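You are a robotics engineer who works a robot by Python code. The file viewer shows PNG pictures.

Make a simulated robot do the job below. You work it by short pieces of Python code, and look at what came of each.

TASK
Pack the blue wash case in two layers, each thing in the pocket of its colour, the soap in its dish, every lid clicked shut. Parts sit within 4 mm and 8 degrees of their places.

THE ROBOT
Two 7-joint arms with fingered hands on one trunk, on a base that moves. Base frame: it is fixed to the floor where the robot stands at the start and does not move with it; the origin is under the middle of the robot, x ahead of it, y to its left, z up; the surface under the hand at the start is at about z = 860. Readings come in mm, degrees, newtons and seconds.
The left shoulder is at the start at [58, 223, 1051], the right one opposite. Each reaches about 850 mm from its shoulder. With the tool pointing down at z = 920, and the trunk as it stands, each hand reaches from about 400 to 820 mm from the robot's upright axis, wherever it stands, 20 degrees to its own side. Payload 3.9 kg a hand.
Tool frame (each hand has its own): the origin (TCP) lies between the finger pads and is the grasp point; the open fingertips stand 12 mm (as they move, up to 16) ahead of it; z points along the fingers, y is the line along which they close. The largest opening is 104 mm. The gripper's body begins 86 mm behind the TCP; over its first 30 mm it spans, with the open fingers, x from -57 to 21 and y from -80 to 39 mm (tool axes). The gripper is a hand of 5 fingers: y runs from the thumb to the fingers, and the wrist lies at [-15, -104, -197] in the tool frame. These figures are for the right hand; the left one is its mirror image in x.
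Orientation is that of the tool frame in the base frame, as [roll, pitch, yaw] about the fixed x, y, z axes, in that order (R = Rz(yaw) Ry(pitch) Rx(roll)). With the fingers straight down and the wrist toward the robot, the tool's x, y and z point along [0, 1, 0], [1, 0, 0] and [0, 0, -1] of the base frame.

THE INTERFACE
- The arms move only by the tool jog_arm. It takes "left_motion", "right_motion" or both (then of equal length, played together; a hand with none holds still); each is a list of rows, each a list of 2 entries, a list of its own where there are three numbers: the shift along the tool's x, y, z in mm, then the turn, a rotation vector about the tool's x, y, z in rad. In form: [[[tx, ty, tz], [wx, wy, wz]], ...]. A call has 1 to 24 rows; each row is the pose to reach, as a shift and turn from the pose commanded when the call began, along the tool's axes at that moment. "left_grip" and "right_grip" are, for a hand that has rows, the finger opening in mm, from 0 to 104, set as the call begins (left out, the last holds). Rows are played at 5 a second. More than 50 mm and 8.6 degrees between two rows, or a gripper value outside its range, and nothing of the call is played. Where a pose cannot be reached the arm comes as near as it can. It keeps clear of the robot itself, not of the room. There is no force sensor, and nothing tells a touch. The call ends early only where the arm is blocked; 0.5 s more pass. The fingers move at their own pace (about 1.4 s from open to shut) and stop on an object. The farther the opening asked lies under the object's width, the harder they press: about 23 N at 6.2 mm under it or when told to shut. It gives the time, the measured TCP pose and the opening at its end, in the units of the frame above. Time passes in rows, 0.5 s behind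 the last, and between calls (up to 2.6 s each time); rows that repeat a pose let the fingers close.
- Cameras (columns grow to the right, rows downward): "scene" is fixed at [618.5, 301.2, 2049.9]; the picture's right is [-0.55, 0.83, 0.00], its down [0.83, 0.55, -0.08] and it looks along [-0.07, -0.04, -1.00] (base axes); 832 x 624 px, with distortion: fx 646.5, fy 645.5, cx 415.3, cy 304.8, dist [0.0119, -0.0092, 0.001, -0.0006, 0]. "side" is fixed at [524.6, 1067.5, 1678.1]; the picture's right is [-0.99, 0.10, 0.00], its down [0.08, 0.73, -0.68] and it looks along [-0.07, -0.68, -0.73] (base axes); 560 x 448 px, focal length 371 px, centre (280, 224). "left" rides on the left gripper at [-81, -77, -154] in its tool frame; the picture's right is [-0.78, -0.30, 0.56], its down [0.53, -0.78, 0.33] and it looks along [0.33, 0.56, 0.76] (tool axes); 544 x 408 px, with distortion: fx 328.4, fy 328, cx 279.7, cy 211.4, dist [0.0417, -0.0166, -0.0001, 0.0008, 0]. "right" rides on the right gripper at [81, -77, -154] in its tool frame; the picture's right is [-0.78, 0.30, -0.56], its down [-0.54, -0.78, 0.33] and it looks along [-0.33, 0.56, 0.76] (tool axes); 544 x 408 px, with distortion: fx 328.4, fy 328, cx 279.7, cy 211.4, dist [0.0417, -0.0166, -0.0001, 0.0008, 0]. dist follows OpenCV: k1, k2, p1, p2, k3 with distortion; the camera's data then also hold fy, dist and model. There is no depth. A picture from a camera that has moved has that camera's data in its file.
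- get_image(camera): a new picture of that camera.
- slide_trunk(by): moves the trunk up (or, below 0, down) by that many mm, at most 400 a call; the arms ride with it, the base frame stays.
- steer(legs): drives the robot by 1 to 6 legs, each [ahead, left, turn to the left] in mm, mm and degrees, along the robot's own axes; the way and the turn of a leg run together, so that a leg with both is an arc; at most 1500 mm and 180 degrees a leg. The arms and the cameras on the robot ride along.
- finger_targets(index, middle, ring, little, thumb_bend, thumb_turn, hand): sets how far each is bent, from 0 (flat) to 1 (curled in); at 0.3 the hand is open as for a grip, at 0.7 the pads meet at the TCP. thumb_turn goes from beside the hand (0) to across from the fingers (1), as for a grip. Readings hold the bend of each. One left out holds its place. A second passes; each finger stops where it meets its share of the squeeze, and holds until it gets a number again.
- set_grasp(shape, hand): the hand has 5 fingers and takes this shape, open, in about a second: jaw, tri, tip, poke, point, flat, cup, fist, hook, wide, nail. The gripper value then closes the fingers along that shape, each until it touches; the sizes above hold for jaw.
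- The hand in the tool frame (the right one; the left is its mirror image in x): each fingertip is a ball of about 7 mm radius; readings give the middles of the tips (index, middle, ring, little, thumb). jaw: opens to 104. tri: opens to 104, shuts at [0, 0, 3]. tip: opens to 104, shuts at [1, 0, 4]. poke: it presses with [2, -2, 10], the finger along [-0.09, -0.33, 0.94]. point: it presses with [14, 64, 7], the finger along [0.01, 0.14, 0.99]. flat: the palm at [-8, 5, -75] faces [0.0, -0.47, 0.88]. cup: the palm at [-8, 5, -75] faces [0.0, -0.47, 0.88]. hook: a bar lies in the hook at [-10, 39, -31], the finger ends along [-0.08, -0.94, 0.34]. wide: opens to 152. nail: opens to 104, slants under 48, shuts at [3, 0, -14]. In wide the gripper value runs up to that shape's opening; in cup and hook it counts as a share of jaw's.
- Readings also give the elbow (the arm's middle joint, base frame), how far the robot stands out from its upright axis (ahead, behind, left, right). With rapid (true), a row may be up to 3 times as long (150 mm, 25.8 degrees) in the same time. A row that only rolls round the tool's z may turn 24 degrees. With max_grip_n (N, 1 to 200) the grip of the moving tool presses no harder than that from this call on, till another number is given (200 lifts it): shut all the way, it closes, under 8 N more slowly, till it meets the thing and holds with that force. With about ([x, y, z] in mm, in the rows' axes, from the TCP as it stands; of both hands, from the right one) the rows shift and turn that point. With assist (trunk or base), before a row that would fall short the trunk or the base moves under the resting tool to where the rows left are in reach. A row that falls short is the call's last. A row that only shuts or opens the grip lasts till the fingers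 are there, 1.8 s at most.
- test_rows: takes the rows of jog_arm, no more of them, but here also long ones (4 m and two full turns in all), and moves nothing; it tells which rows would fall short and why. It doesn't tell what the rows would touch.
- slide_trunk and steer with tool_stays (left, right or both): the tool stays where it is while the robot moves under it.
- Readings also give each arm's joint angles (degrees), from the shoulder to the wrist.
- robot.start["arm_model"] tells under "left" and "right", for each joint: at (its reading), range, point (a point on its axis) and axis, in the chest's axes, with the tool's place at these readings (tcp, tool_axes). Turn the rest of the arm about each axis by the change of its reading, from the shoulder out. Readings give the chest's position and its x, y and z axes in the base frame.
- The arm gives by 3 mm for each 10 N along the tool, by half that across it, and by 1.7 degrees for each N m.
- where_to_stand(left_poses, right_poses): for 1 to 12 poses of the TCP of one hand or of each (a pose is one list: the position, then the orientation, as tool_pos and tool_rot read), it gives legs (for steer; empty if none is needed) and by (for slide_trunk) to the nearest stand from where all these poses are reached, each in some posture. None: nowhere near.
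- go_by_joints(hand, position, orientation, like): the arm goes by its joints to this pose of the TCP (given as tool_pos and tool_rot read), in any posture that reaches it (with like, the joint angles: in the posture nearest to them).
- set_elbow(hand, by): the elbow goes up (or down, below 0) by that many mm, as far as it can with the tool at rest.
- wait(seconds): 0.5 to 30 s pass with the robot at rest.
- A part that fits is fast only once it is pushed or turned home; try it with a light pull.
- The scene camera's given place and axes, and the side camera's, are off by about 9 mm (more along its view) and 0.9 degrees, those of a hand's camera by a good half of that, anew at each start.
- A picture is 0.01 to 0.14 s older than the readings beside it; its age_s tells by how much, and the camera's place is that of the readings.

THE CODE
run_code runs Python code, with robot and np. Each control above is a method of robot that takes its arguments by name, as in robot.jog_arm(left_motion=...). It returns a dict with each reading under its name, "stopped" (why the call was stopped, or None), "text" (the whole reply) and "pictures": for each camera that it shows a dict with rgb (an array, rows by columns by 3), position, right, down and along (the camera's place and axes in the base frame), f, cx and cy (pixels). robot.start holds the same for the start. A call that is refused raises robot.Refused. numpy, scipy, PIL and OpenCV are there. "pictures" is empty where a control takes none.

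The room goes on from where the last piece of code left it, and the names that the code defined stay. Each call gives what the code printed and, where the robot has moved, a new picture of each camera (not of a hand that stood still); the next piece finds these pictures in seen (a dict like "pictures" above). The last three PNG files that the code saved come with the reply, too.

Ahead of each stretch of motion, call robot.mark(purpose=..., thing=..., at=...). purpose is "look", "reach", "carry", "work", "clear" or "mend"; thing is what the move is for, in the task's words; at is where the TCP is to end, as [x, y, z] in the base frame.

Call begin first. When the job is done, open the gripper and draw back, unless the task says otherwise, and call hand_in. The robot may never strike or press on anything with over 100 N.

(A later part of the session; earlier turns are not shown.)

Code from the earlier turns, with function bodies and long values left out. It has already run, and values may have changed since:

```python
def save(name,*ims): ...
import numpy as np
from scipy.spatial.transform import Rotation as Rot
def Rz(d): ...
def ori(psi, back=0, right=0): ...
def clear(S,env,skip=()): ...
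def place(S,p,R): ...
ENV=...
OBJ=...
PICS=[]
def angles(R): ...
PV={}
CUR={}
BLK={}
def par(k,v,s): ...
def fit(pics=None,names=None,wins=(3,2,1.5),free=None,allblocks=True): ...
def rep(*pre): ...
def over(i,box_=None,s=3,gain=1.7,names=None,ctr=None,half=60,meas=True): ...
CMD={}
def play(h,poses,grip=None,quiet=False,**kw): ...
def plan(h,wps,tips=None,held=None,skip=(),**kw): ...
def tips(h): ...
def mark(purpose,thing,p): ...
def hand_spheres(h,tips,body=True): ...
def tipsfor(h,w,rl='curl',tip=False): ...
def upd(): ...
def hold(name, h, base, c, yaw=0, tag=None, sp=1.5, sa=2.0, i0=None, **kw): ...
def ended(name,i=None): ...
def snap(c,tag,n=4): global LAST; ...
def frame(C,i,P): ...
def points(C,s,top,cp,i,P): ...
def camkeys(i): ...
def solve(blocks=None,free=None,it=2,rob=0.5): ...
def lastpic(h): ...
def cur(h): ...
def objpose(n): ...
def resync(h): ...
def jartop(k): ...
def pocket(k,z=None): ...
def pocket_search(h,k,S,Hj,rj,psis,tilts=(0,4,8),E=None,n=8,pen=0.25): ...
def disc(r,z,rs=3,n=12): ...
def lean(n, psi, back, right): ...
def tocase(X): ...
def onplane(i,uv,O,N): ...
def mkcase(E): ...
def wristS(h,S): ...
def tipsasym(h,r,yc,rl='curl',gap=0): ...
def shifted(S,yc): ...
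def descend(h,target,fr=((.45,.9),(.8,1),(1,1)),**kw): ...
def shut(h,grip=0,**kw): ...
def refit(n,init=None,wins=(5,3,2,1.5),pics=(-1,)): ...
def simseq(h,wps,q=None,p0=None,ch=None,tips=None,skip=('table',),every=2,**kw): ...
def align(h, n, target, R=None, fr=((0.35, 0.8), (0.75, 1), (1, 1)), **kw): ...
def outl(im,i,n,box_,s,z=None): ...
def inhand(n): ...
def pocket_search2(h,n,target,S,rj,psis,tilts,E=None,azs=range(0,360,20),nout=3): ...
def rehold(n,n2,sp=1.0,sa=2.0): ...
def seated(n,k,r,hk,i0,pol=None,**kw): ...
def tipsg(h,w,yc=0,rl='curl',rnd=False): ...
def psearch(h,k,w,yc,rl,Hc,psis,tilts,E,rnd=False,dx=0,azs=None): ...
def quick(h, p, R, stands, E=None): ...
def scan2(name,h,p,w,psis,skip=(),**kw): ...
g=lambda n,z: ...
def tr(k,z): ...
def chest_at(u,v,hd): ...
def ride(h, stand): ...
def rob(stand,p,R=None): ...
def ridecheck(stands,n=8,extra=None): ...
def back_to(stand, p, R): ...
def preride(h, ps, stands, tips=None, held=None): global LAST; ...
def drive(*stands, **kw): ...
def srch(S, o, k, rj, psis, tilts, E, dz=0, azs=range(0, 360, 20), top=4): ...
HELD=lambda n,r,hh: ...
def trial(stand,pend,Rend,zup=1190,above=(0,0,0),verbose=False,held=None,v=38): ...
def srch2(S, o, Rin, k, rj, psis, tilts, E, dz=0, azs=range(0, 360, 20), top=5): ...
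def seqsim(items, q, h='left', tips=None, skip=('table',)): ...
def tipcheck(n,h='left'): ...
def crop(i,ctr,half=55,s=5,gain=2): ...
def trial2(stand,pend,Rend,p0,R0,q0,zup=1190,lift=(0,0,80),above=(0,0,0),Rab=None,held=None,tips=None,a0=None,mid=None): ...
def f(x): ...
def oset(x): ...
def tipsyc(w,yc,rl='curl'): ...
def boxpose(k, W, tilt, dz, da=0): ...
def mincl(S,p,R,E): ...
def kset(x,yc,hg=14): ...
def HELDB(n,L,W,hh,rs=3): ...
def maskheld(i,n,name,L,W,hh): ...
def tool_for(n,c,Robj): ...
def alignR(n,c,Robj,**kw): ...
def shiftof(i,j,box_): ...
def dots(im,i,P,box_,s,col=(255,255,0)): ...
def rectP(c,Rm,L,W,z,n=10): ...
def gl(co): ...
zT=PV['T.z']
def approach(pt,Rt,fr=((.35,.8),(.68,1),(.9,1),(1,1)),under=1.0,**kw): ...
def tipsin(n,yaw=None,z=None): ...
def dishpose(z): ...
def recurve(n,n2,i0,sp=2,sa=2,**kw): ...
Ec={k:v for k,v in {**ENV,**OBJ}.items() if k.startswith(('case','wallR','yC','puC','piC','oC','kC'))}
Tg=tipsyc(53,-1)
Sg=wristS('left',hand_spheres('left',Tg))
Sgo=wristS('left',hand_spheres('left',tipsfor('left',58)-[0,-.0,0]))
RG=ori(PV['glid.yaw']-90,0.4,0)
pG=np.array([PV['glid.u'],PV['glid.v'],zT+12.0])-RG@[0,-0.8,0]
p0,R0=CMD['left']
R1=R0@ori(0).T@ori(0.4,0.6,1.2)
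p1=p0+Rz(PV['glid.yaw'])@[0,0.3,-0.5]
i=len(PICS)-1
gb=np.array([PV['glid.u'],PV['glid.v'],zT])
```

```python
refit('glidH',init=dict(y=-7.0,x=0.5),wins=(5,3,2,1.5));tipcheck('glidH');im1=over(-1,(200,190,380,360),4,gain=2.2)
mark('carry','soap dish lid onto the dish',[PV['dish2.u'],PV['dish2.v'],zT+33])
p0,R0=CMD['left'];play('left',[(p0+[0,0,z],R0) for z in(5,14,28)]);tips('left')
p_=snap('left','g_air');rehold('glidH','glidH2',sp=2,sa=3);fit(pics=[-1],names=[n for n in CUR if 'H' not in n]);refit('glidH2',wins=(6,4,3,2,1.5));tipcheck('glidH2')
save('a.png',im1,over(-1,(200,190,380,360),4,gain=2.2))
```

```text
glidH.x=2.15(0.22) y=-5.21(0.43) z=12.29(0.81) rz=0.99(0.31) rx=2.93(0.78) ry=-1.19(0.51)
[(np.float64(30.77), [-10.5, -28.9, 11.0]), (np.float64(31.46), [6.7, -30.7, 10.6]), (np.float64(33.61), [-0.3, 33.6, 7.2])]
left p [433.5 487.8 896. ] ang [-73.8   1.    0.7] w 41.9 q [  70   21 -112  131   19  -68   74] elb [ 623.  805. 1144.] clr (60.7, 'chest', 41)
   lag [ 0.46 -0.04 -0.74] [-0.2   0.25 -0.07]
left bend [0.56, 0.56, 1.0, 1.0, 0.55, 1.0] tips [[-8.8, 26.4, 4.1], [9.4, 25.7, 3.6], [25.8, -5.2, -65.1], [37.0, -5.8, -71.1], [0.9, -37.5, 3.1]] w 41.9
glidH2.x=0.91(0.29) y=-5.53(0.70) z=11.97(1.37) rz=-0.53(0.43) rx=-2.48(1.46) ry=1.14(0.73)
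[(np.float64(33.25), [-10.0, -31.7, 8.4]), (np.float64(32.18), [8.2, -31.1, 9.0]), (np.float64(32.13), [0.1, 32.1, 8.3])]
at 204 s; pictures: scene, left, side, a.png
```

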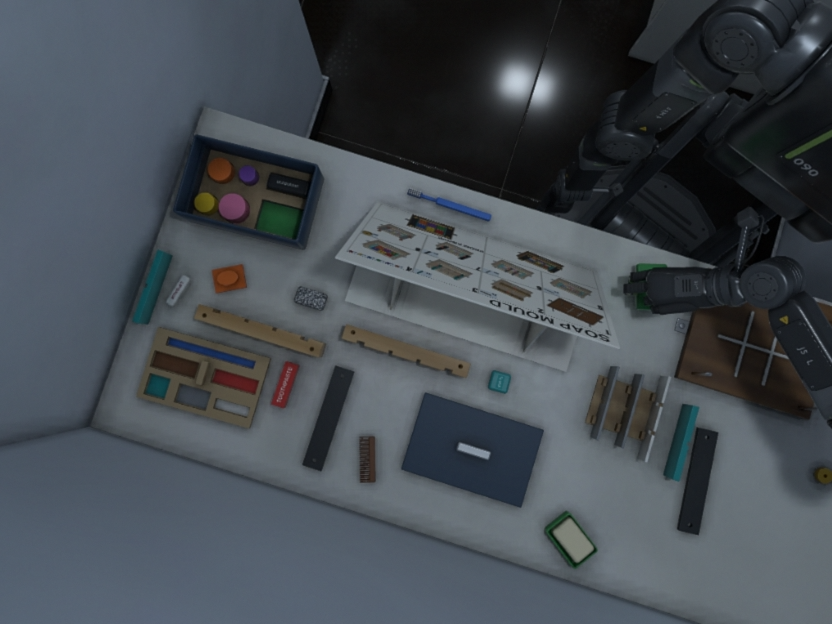

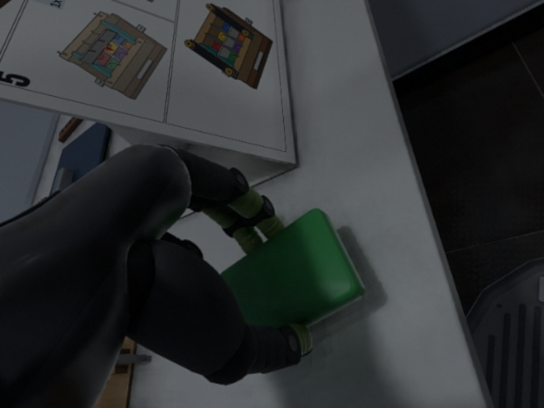

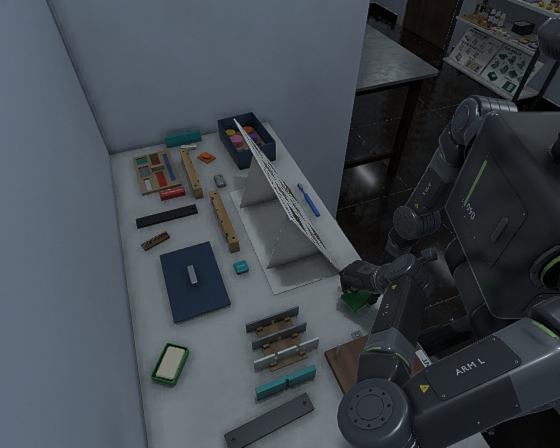

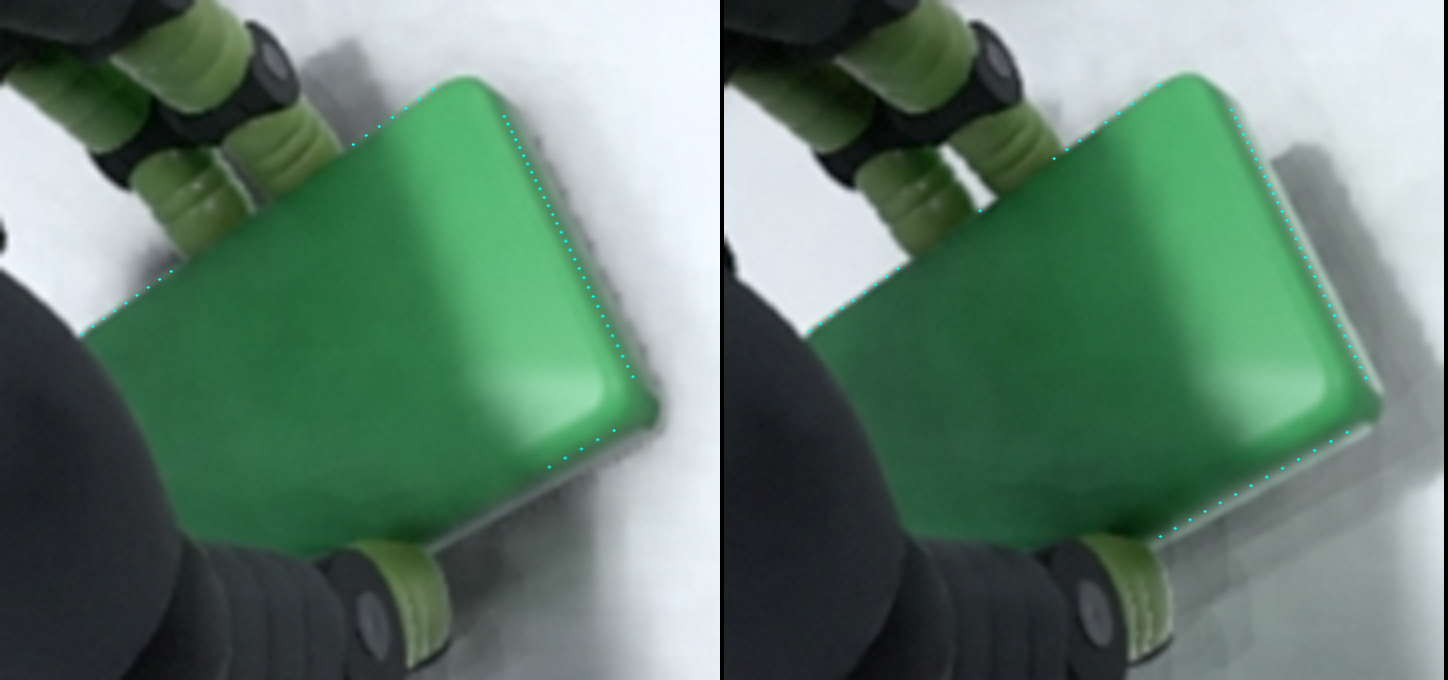

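```python
i=len(PICS)-1;print(i,[(k,PICS[k].get('tag')) for k in range(94,i+1)])
for k in list(BLK):
    if k[1].startswith('glid') and PICS[k[0]]['cam']=='left':BLK.pop(k)
CUR['glid']['cams']=('scene','side');CUR['glid']['sig']=.6
for k in list(BLK):
    if k[1]=='glid':BLK[k]['sig']*=2.5
CUR['glidF']=dict(CUR['glid'],mode='topfar',cams=('left',),sig=.25,lw=.3)
CUR['glidN']=dict(CUR['glid'],mode='botnear',cams=('left',),sig=.25,pol=(1,.6,1),t=(96,CUR['glid']['t'][1]),rhob=0.0)
PV['glid.W']=54;PV['glid.L']=82
fit(pics=[45,46,47,96,99],names=['glidF','glidN'],wins=(2,1.5,1.2));rep('glid')
ended('glidH',0);CUR['glidH2'].update(mode='topfar',lw=.3,sig=.25);CUR['glidH2n']=dict(CUR['glidH2'],mode='botnear',pol=(1,.6,1),rhob=0.0)
def refit2(n,names,wins=(3,2,1.5),pics=(-1,)):
    fit(pics=list(pics),names=names,wins=wins,free=lambda k:k.startswith(n+'.'),allblocks=False);rep(n)
PV['glidH2.y']-=1;PV['glidH2.x']-=1
refit2('glidH2',['glidH2','glidH2n']);tipcheck('glidH2')
save('a.png',over(99,(200,190,380,360),5,gain=2.0),over(-1,(200,190,380,360),5,gain=2.0))
save('b.png',over(96,(250,220,400,350),6,gain=1.8),over(47,(290,50,450,200),5,gain=2.0))
```

```text
101 [(94, 's_in'), (95, 's_in'), (96, 'g_above'), (97, 'g_above'), (98, 'g_above'), (99, 'g_at'), (100, 'g_grip'), (101, 'g_air')]
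glid.u=430.31(0.16) v=487.42(0.16) yaw=16.06(0.09) L=81.59(0.21) W=53.65(0.21) h=11.98(0.70) rho=3.16(1.04) z0=-2.99(0.76)
glidH2.x=-0.51(0.25) y=-6.44(0.61) z=11.93(1.18) rz=-0.87(0.39) rx=-3.11(1.43) ry=1.69(0.63)
[(np.float64(33.84), [-8.5, -32.8, 7.9]), (np.float64(33.52), [9.7, -32.1, 8.8]), (np.float64(31.16), [1.3, 31.1, 8.6])]
at 204 s; pictures: a.png, b.png
```

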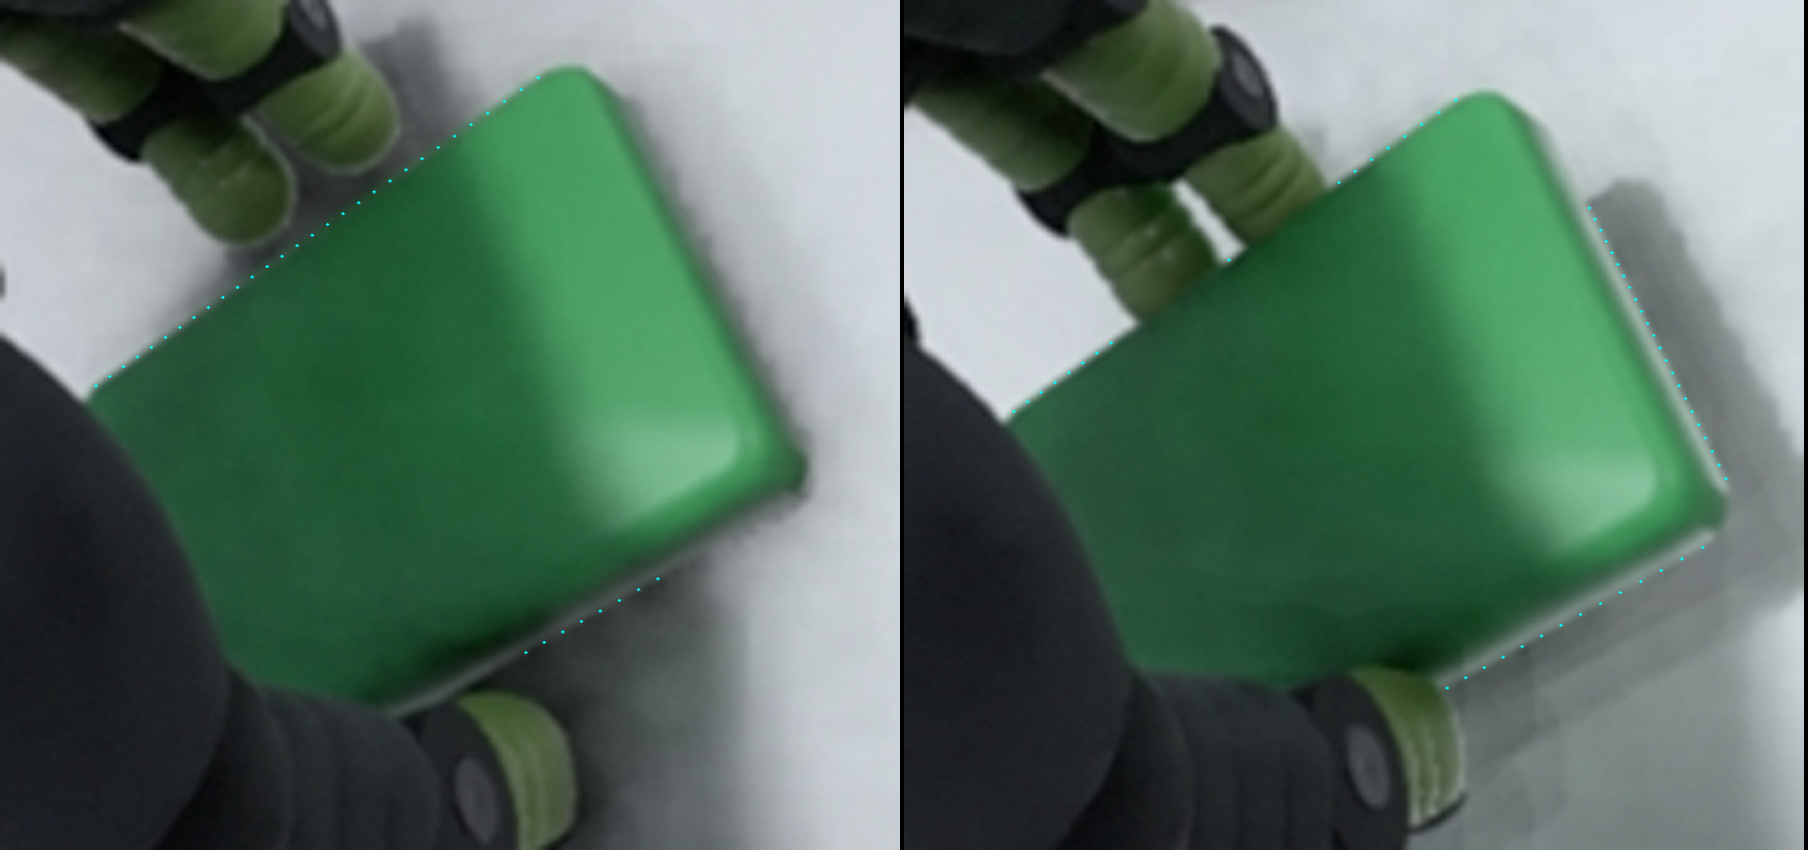

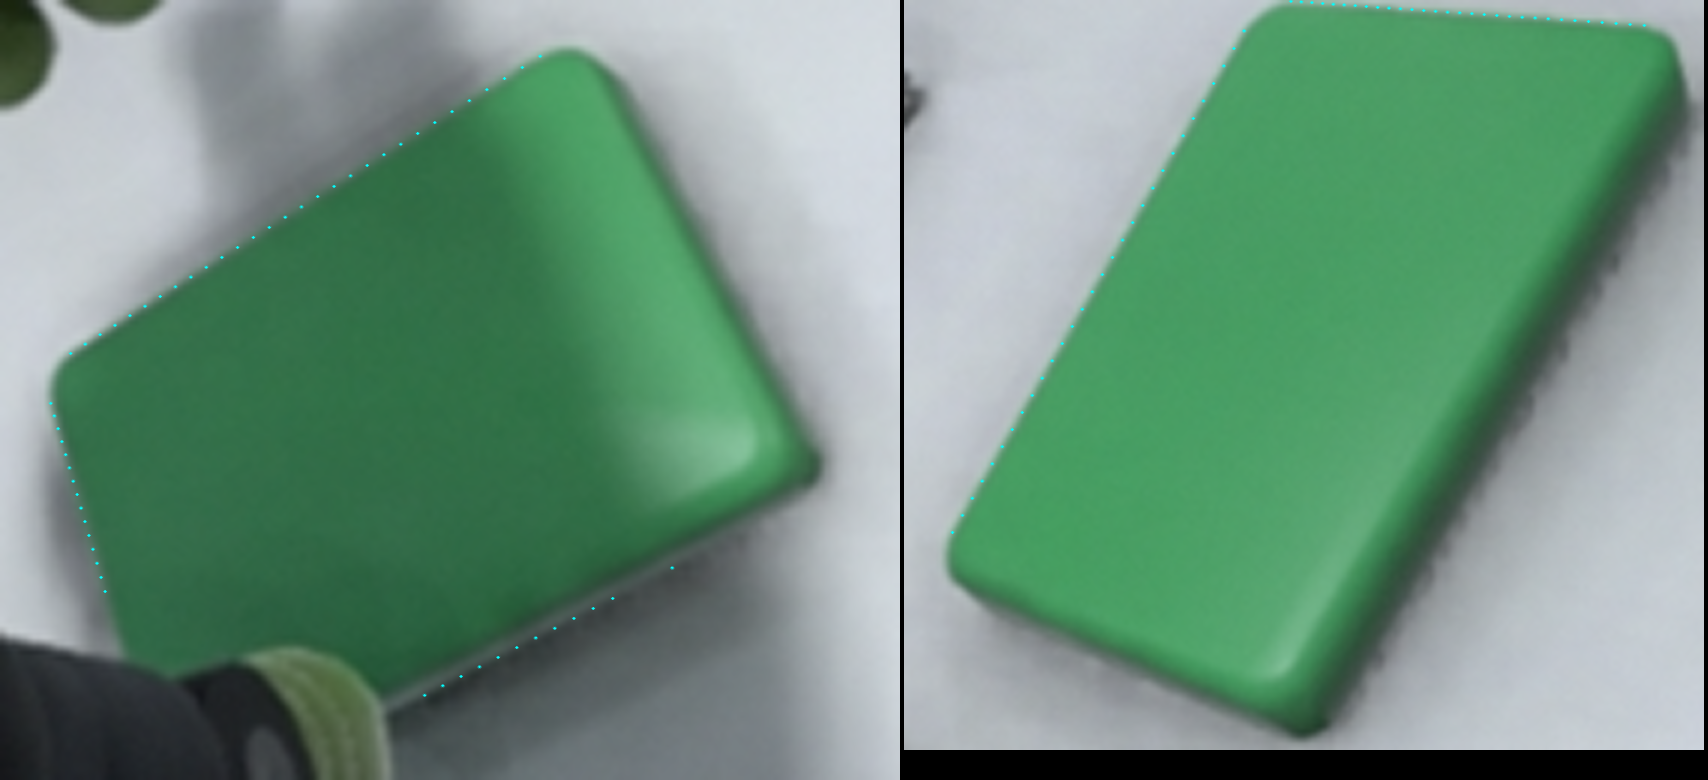

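```python
for n in('dr_o','dr_b','dr_i'):
    CUR[n+'2']=dict(CUR[n],u=par('d2.u',PV['dish2.u'],2),v=par('d2.v',PV['dish2.v'],2),yaw=par('d2.yaw',PV['dish2.yaw'],1),t=(94,1e9))
CUR['dr_i2'].update(mode='topnear');CUR['dr_i2'].pop('pol');CUR['dr_i2']['lw']=.4
CUR['dish2']['cams']=('scene','side');BLK.pop((94,'dish2'),None);CUR['dish2'].update(u='d2.u',v='d2.v',yaw='d2.yaw',L='dr.L',W='dr.W',z1=('T.z','dr.h'),sig=.5)
fit(pics=[94,95,97,98],names=['dr_o2','dr_b2','dish2'],wins=(2,1.5));rep('d2','dr');CUR['dr_i2']['t']=(102,1e9)
def lidpose(z): return np.array([PV['d2.u'],PV['d2.v'],PV['T.z']+PV['dr.h']+z]),Rz(PV['d2.yaw']+90)
pd_,Rd_=tool_for('glidH2',*lidpose(16));print(angles(Rd_));hg=HELDB('glidH2',81.4,53.4,11.5,3);p0,R0=CMD['left']
ps=plan('left',[(p0+[15,0,35],R0),(p0+[170,12,62],R0),(pd_+[-25,0,40],Rd_),(pd_,Rd_)],held=hg,skip=('table',),v0=12,blend=35,vend=6,v=42)
play('left',ps);tips('left')
p_=snap('left','g_dish');i=len(PICS)-1;ended('soap2',i);maskheld(-1,'glidH2','glid',81.4,53.4,11.5);fit(pics=[-1]);rep('glidH2','d2','dr');tipcheck('glidH2')
c,Ro=objpose('glidH2');print(lidpose(0)[1].T@(c-lidpose(0)[0]),np.degrees(Rot.from_matrix(lidpose(0)[1].T@Ro).as_rotvec()))
save('a.png',over(-1,(200,180,420,380),5,gain=2.3))
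```

```text
d2.u=897.25(0.22) v=480.71(0.21) yaw=-35.57(0.15)
dr.u=895.63(0.19) v=482.76(0.15) yaw=-34.63(0.08) h=21.16(0.12) L=53.10(0.17) W=81.09(0.26) Lb=53.25(0.24) Wb=80.23(0.23) Li=48.56(0.17) Wi=75.81(0.24)
[-35.61   0.46   1.13]
rows 16 ikerr 0.0 margin 11 arm (66.8, 'chest', 0) hand (9.0, 'wallB', 15) held (15.2, 'dish', 15) other 156 qend [  81   15 -106   45   78  -36   28]
left p [900.4 476.3 908.5] ang [-35.4   0.6   1.3] w 41.8 q [  81   16 -105   48   74  -37   32] elb [ 639.  767. 1205.] clr (90.9, 'wallB', 35)
   lag [-2.16 -0.94 -0.79] [ 0.06 -0.21  0.21]
left bend [0.56, 0.56, 1.0, 1.0, 0.55, 1.0] tips [[-8.8, 26.4, 4.1], [9.4, 25.7, 3.6], [25.8, -5.2, -65.1], [37.0, -5.8, -71.1], [0.9, -37.5, 3.1]] w 41.8
glidH2.x=-0.54(0.25) y=-6.52(0.57) z=11.77(1.10) rz=-0.84(0.33) rx=-2.78(1.29) ry=1.50(0.53)
d2.u=897.19(0.20) v=480.72(0.20) yaw=-35.56(0.12)
dr.u=895.61(0.18) v=482.78(0.15) yaw=-34.63(0.08) h=21.20(0.11) L=53.15(0.16) W=81.05(0.26) Lb=53.14(0.21) Wb=80.20(0.22) Li=48.62(0.16) Wi=75.83(0.24)
[(np.float64(33.87), [-8.4, -32.8, 8.0]), (np.float64(33.57), [9.8, -32.1, 8.8]), (np.float64(31.12), [1.3, 31.1, 8.3])]
[-2.19 -0.33 16.9 ] [ 0.16 -0.53  0.32]
at 208 s; pictures: scene, left, side, a.png
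```

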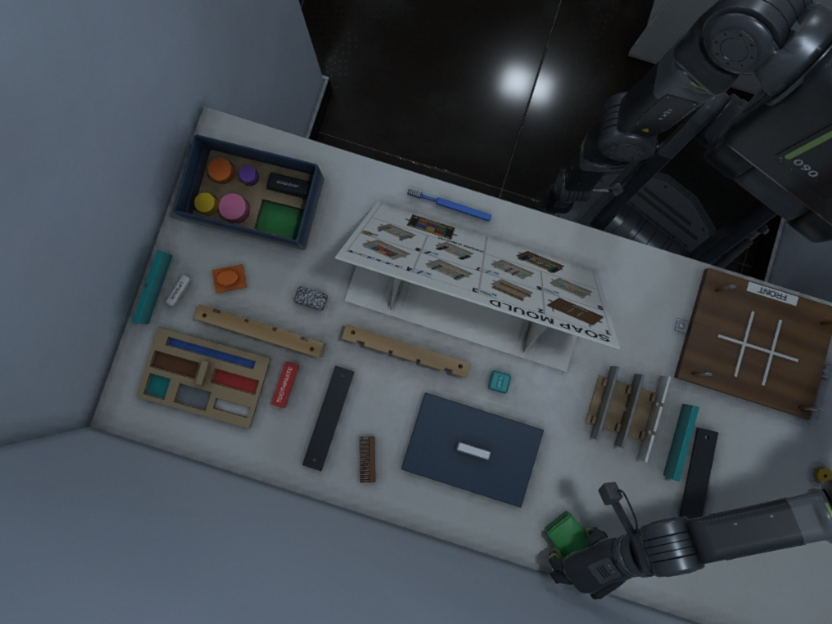

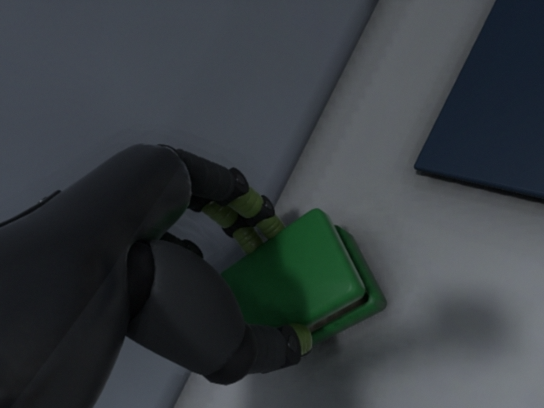

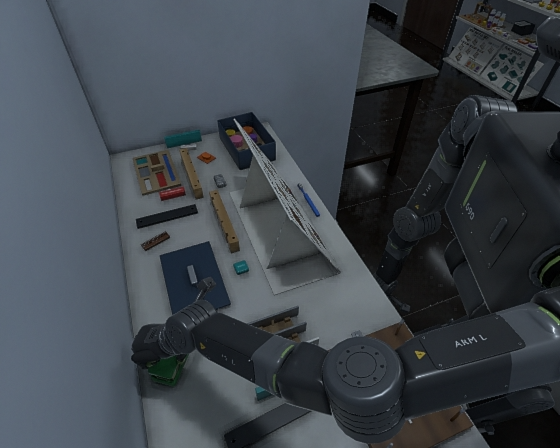

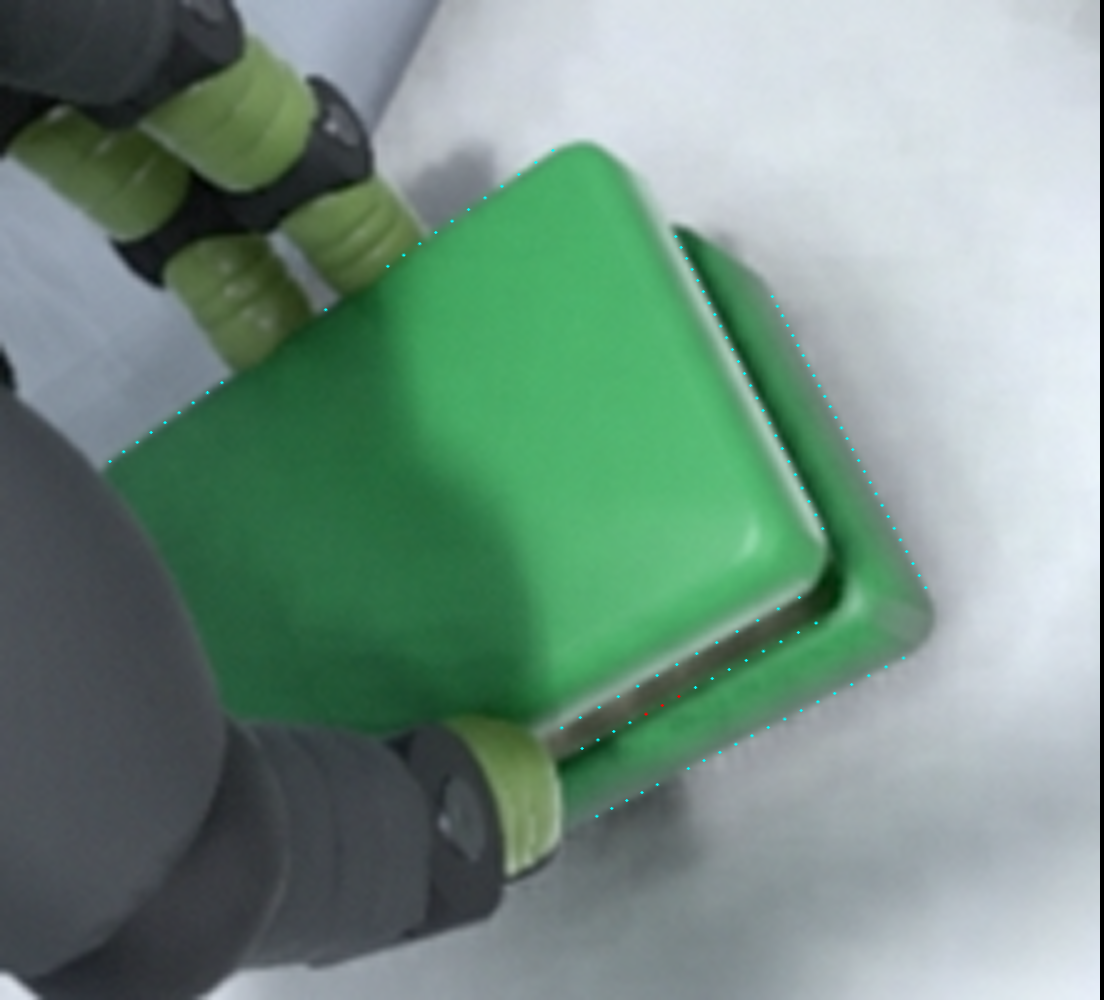

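```python
alignR('glidH2',*lidpose(2.4))
p_=snap('left','g_near');maskheld(-1,'glidH2','glid',81.4,53.4,11.5);CUR['dr_i2']['t']=(102,103);fit(pics=[-1]);rep('glidH2','d2');tipcheck('glidH2')
c,Ro=objpose('glidH2');print(lidpose(0)[1].T@(c-lidpose(0)[0]),np.degrees(Rot.from_matrix(lidpose(0)[1].T@Ro).as_rotvec()))
save('a.png',over(-1,(280,195,400,350),6,gain=2.3),over(-1,(280,195,400,350),6,gain=2.3,names=[]))
```

```text
d [  1.03   2.05 -14.49] [-0.52  0.18 -0.32]
left p [903.  478.6 896.1] ang [-35.8   0.8   0.5] w 41.8 q [  79   15 -104   45   76  -35   28] elb [ 634.  763. 1194.] clr (86.8, 'wallB', 35)
   lag [-0.54 -0.63  1.3 ] [-0.19 -0.08  0.13]
glidH2.x=-0.48(0.23) y=-6.45(0.53) z=11.86(1.02) rz=-0.85(0.30) rx=-2.92(1.18) ry=1.47(0.48)
d2.u=897.30(0.19) v=480.73(0.19) yaw=-35.53(0.11)
[(np.float64(33.83), [-8.5, -32.7, 8.0]), (np.float64(33.5), [9.7, -32.1, 8.8]), (np.float64(31.18), [1.3, 31.1, 8.4])]
[0.37 0.41 2.92] [-0.03  0.3  -0.08]
at 209 s; pictures: scene, left, side, a.png
```

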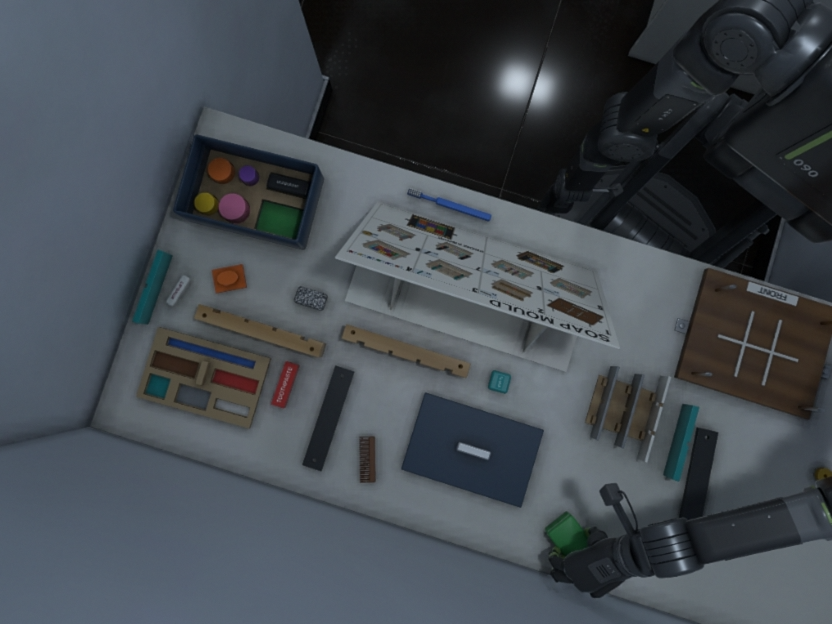

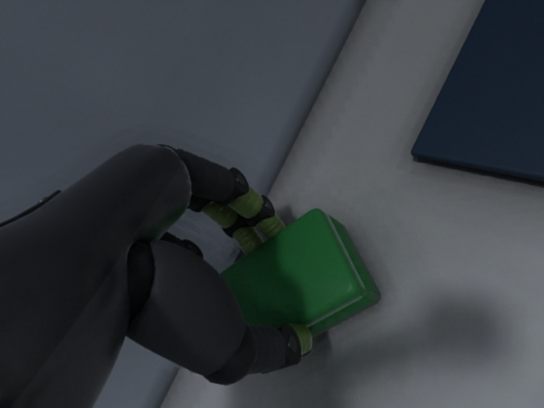

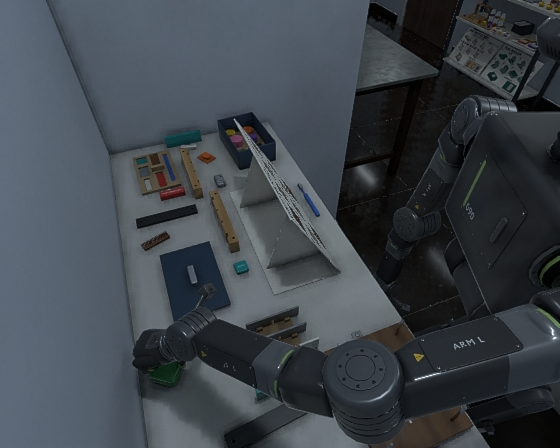

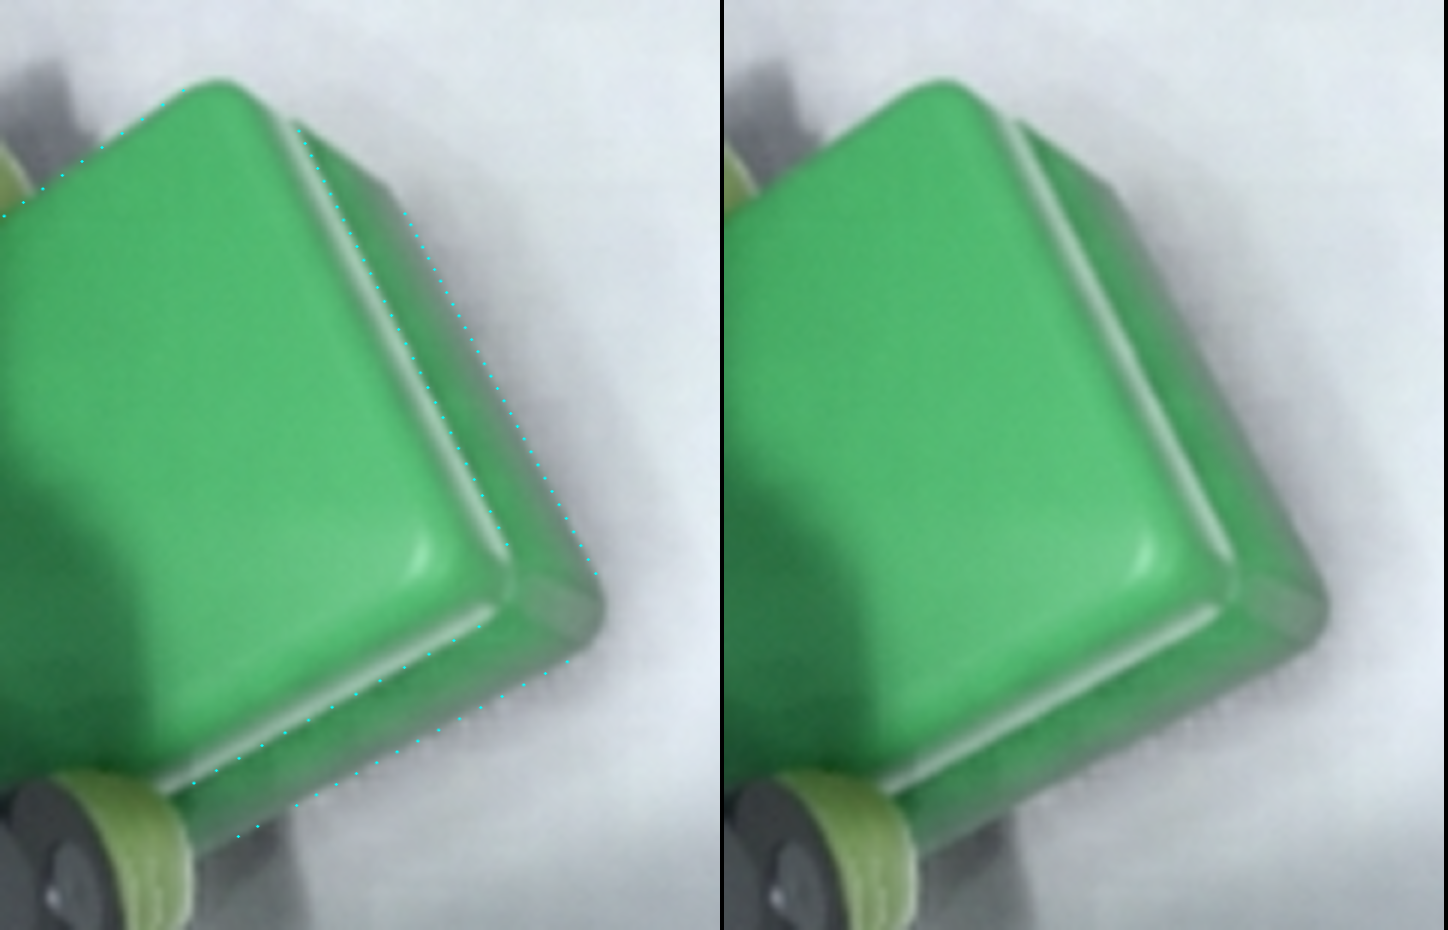

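```python
p0,R0=CMD['left'];p1=p0+lidpose(0)[1]@[-0.4,-0.25,-1.5]
mark('work','press soap dish lid home',p0+[0,0,-4])
play('left',[(p1,R0)]+[(p1+[0,0,-z],R0) for z in(2,4.5,7,9,10,10)])
p_=snap('left','g_press');rehold('glidH2','glidH3',sp=1,sa=2);ended('glidH2n',len(PICS)-1);CUR['glidH3n']=dict(CUR['glidH3'],mode='botnear',pol=(1,.6,1),rhob=0.0)
maskheld(-1,'glidH3','glid',81.4,53.4,11.5);fit(pics=[-1]);rep('glidH3','d2');tips('left');tipcheck('glidH3')
c,Ro=objpose('glidH3');print(lidpose(0)[1].T@(c-lidpose(0)[0]),np.degrees(Rot.from_matrix(lidpose(0)[1].T@Ro).as_rotvec()),cur('left')[0]-CMD['left'][0])
save('a.png',over(-1,(280,195,400,350),6,gain=2.3),over(-1,(280,195,400,350),6,gain=2.3,names=[]))
```

```text
left p [901.9 478.7 892. ] ang [-35.6   1.    0.6] w 41.7 q [  78   15 -104   44   76  -35   28] elb [ 634.  764. 1190.] clr (88.0, 'wallB', 35)
   lag [-1.62 -0.05  8.7 ] [-0.22 -0.3   0.33]
glidH3.x=-0.02(0.20) y=-6.22(0.40) z=11.46(0.74) rz=-0.46(0.31) rx=-0.51(0.93) ry=-0.07(0.50)
d2.u=897.41(0.19) v=480.85(0.18) yaw=-35.54(0.10)
left bend [0.56, 0.56, 1.0, 1.0, 0.55, 1.0] tips [[-7.9, 24.6, 3.9], [9.4, 25.7, 3.6], [25.8, -5.2, -65.1], [37.0, -5.8, -71.1], [0.9, -37.5, 3.1]] w 41.7
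[(np.float64(31.82), [-7.8, -30.9, 7.5]), (np.float64(33.23), [9.5, -31.8, 8.1]), (np.float64(31.31), [0.6, 31.3, 8.3])]
[ 0.21 -0.06  1.14] [-0.76  0.29 -0.5 ] [-1.09 -1.41 10.77]
at 210 s; pictures: scene, side, a.png
```

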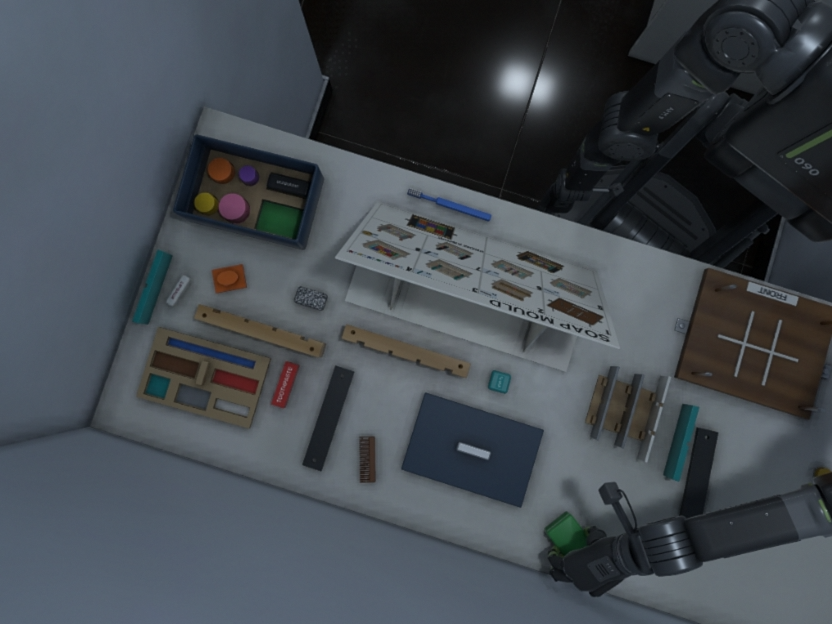

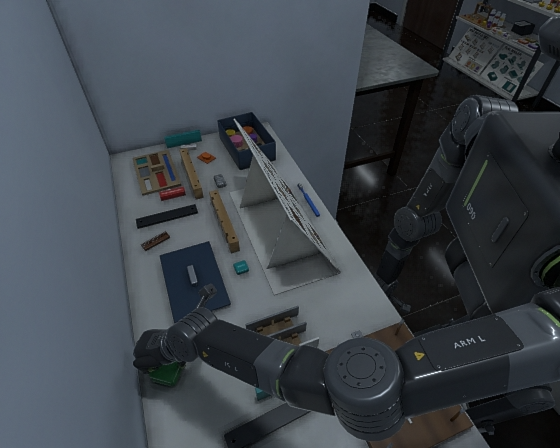

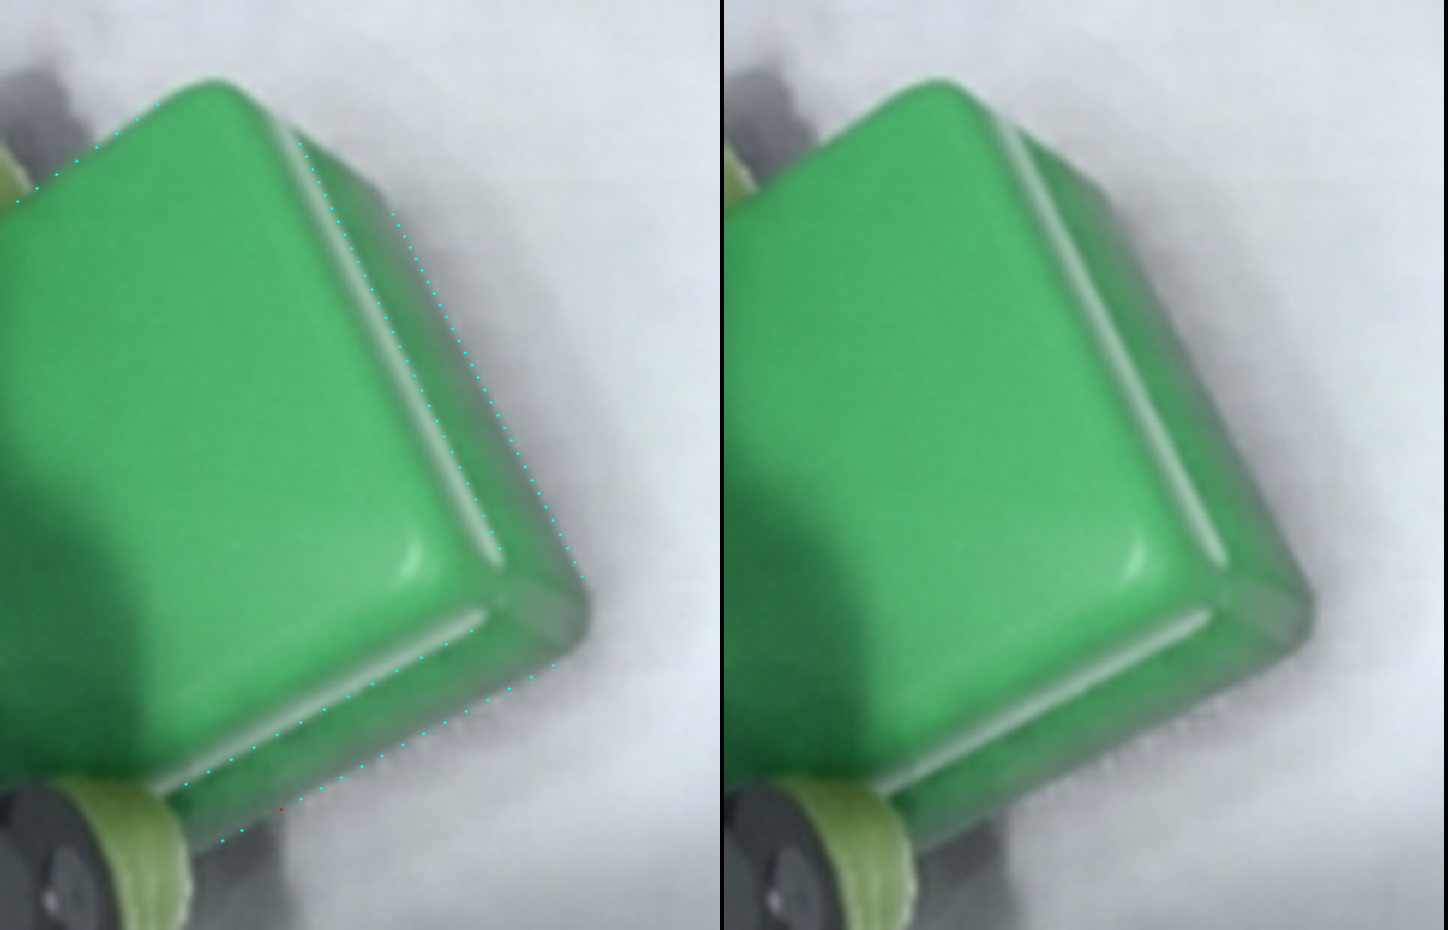

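```python
p0,R0=CMD['left'];mark('work','pull check of soap dish lid',p0+[0,0,22])
play('left',[(p0+[0,0,z],R0) for z in(6,11,16,22)]);tips('left')
p_=snap('left','g_pull');i=len(PICS)-1
for n in('dr_o2','dr_b2','dish2'):ended(n,i)
maskheld(-1,'glidH3','glid',81.4,53.4,11.5);fit(pics=[-1]);rep('glidH3');print(cur('left')[0])
save('a.png',over(-2,(280,195,400,350),6,gain=2.3,names=[]),over(-1,(280,195,400,350),6,gain=2.3,names=[]))
```

```text
left p [902.8 478.2 903.8] ang [-35.8   0.7   0.6] w 41.5 q [  80   16 -104   47   75  -36   29] elb [ 635.  770. 1202.] clr (88.7, 'wallB', 35)
   lag [-0.74 -0.62 -1.5 ] [-0.05 -0.06  0.13]
left bend [0.56, 0.56, 1.0, 1.0, 0.55, 1.0] tips [[-10.0, 26.4, 4.1], [9.4, 25.7, 3.6], [25.8, -5.2, -65.1], [37.0, -5.8, -71.1], [0.9, -37.5, 3.1]] w 41.5
glidH3.x=-0.17(0.20) y=-6.33(0.39) z=11.76(0.72) rz=-0.33(0.28) rx=-0.29(0.90) ry=0.03(0.47)
[902.98 477.66 905.21]
at 212 s; pictures: scene, left, side, a.png
```

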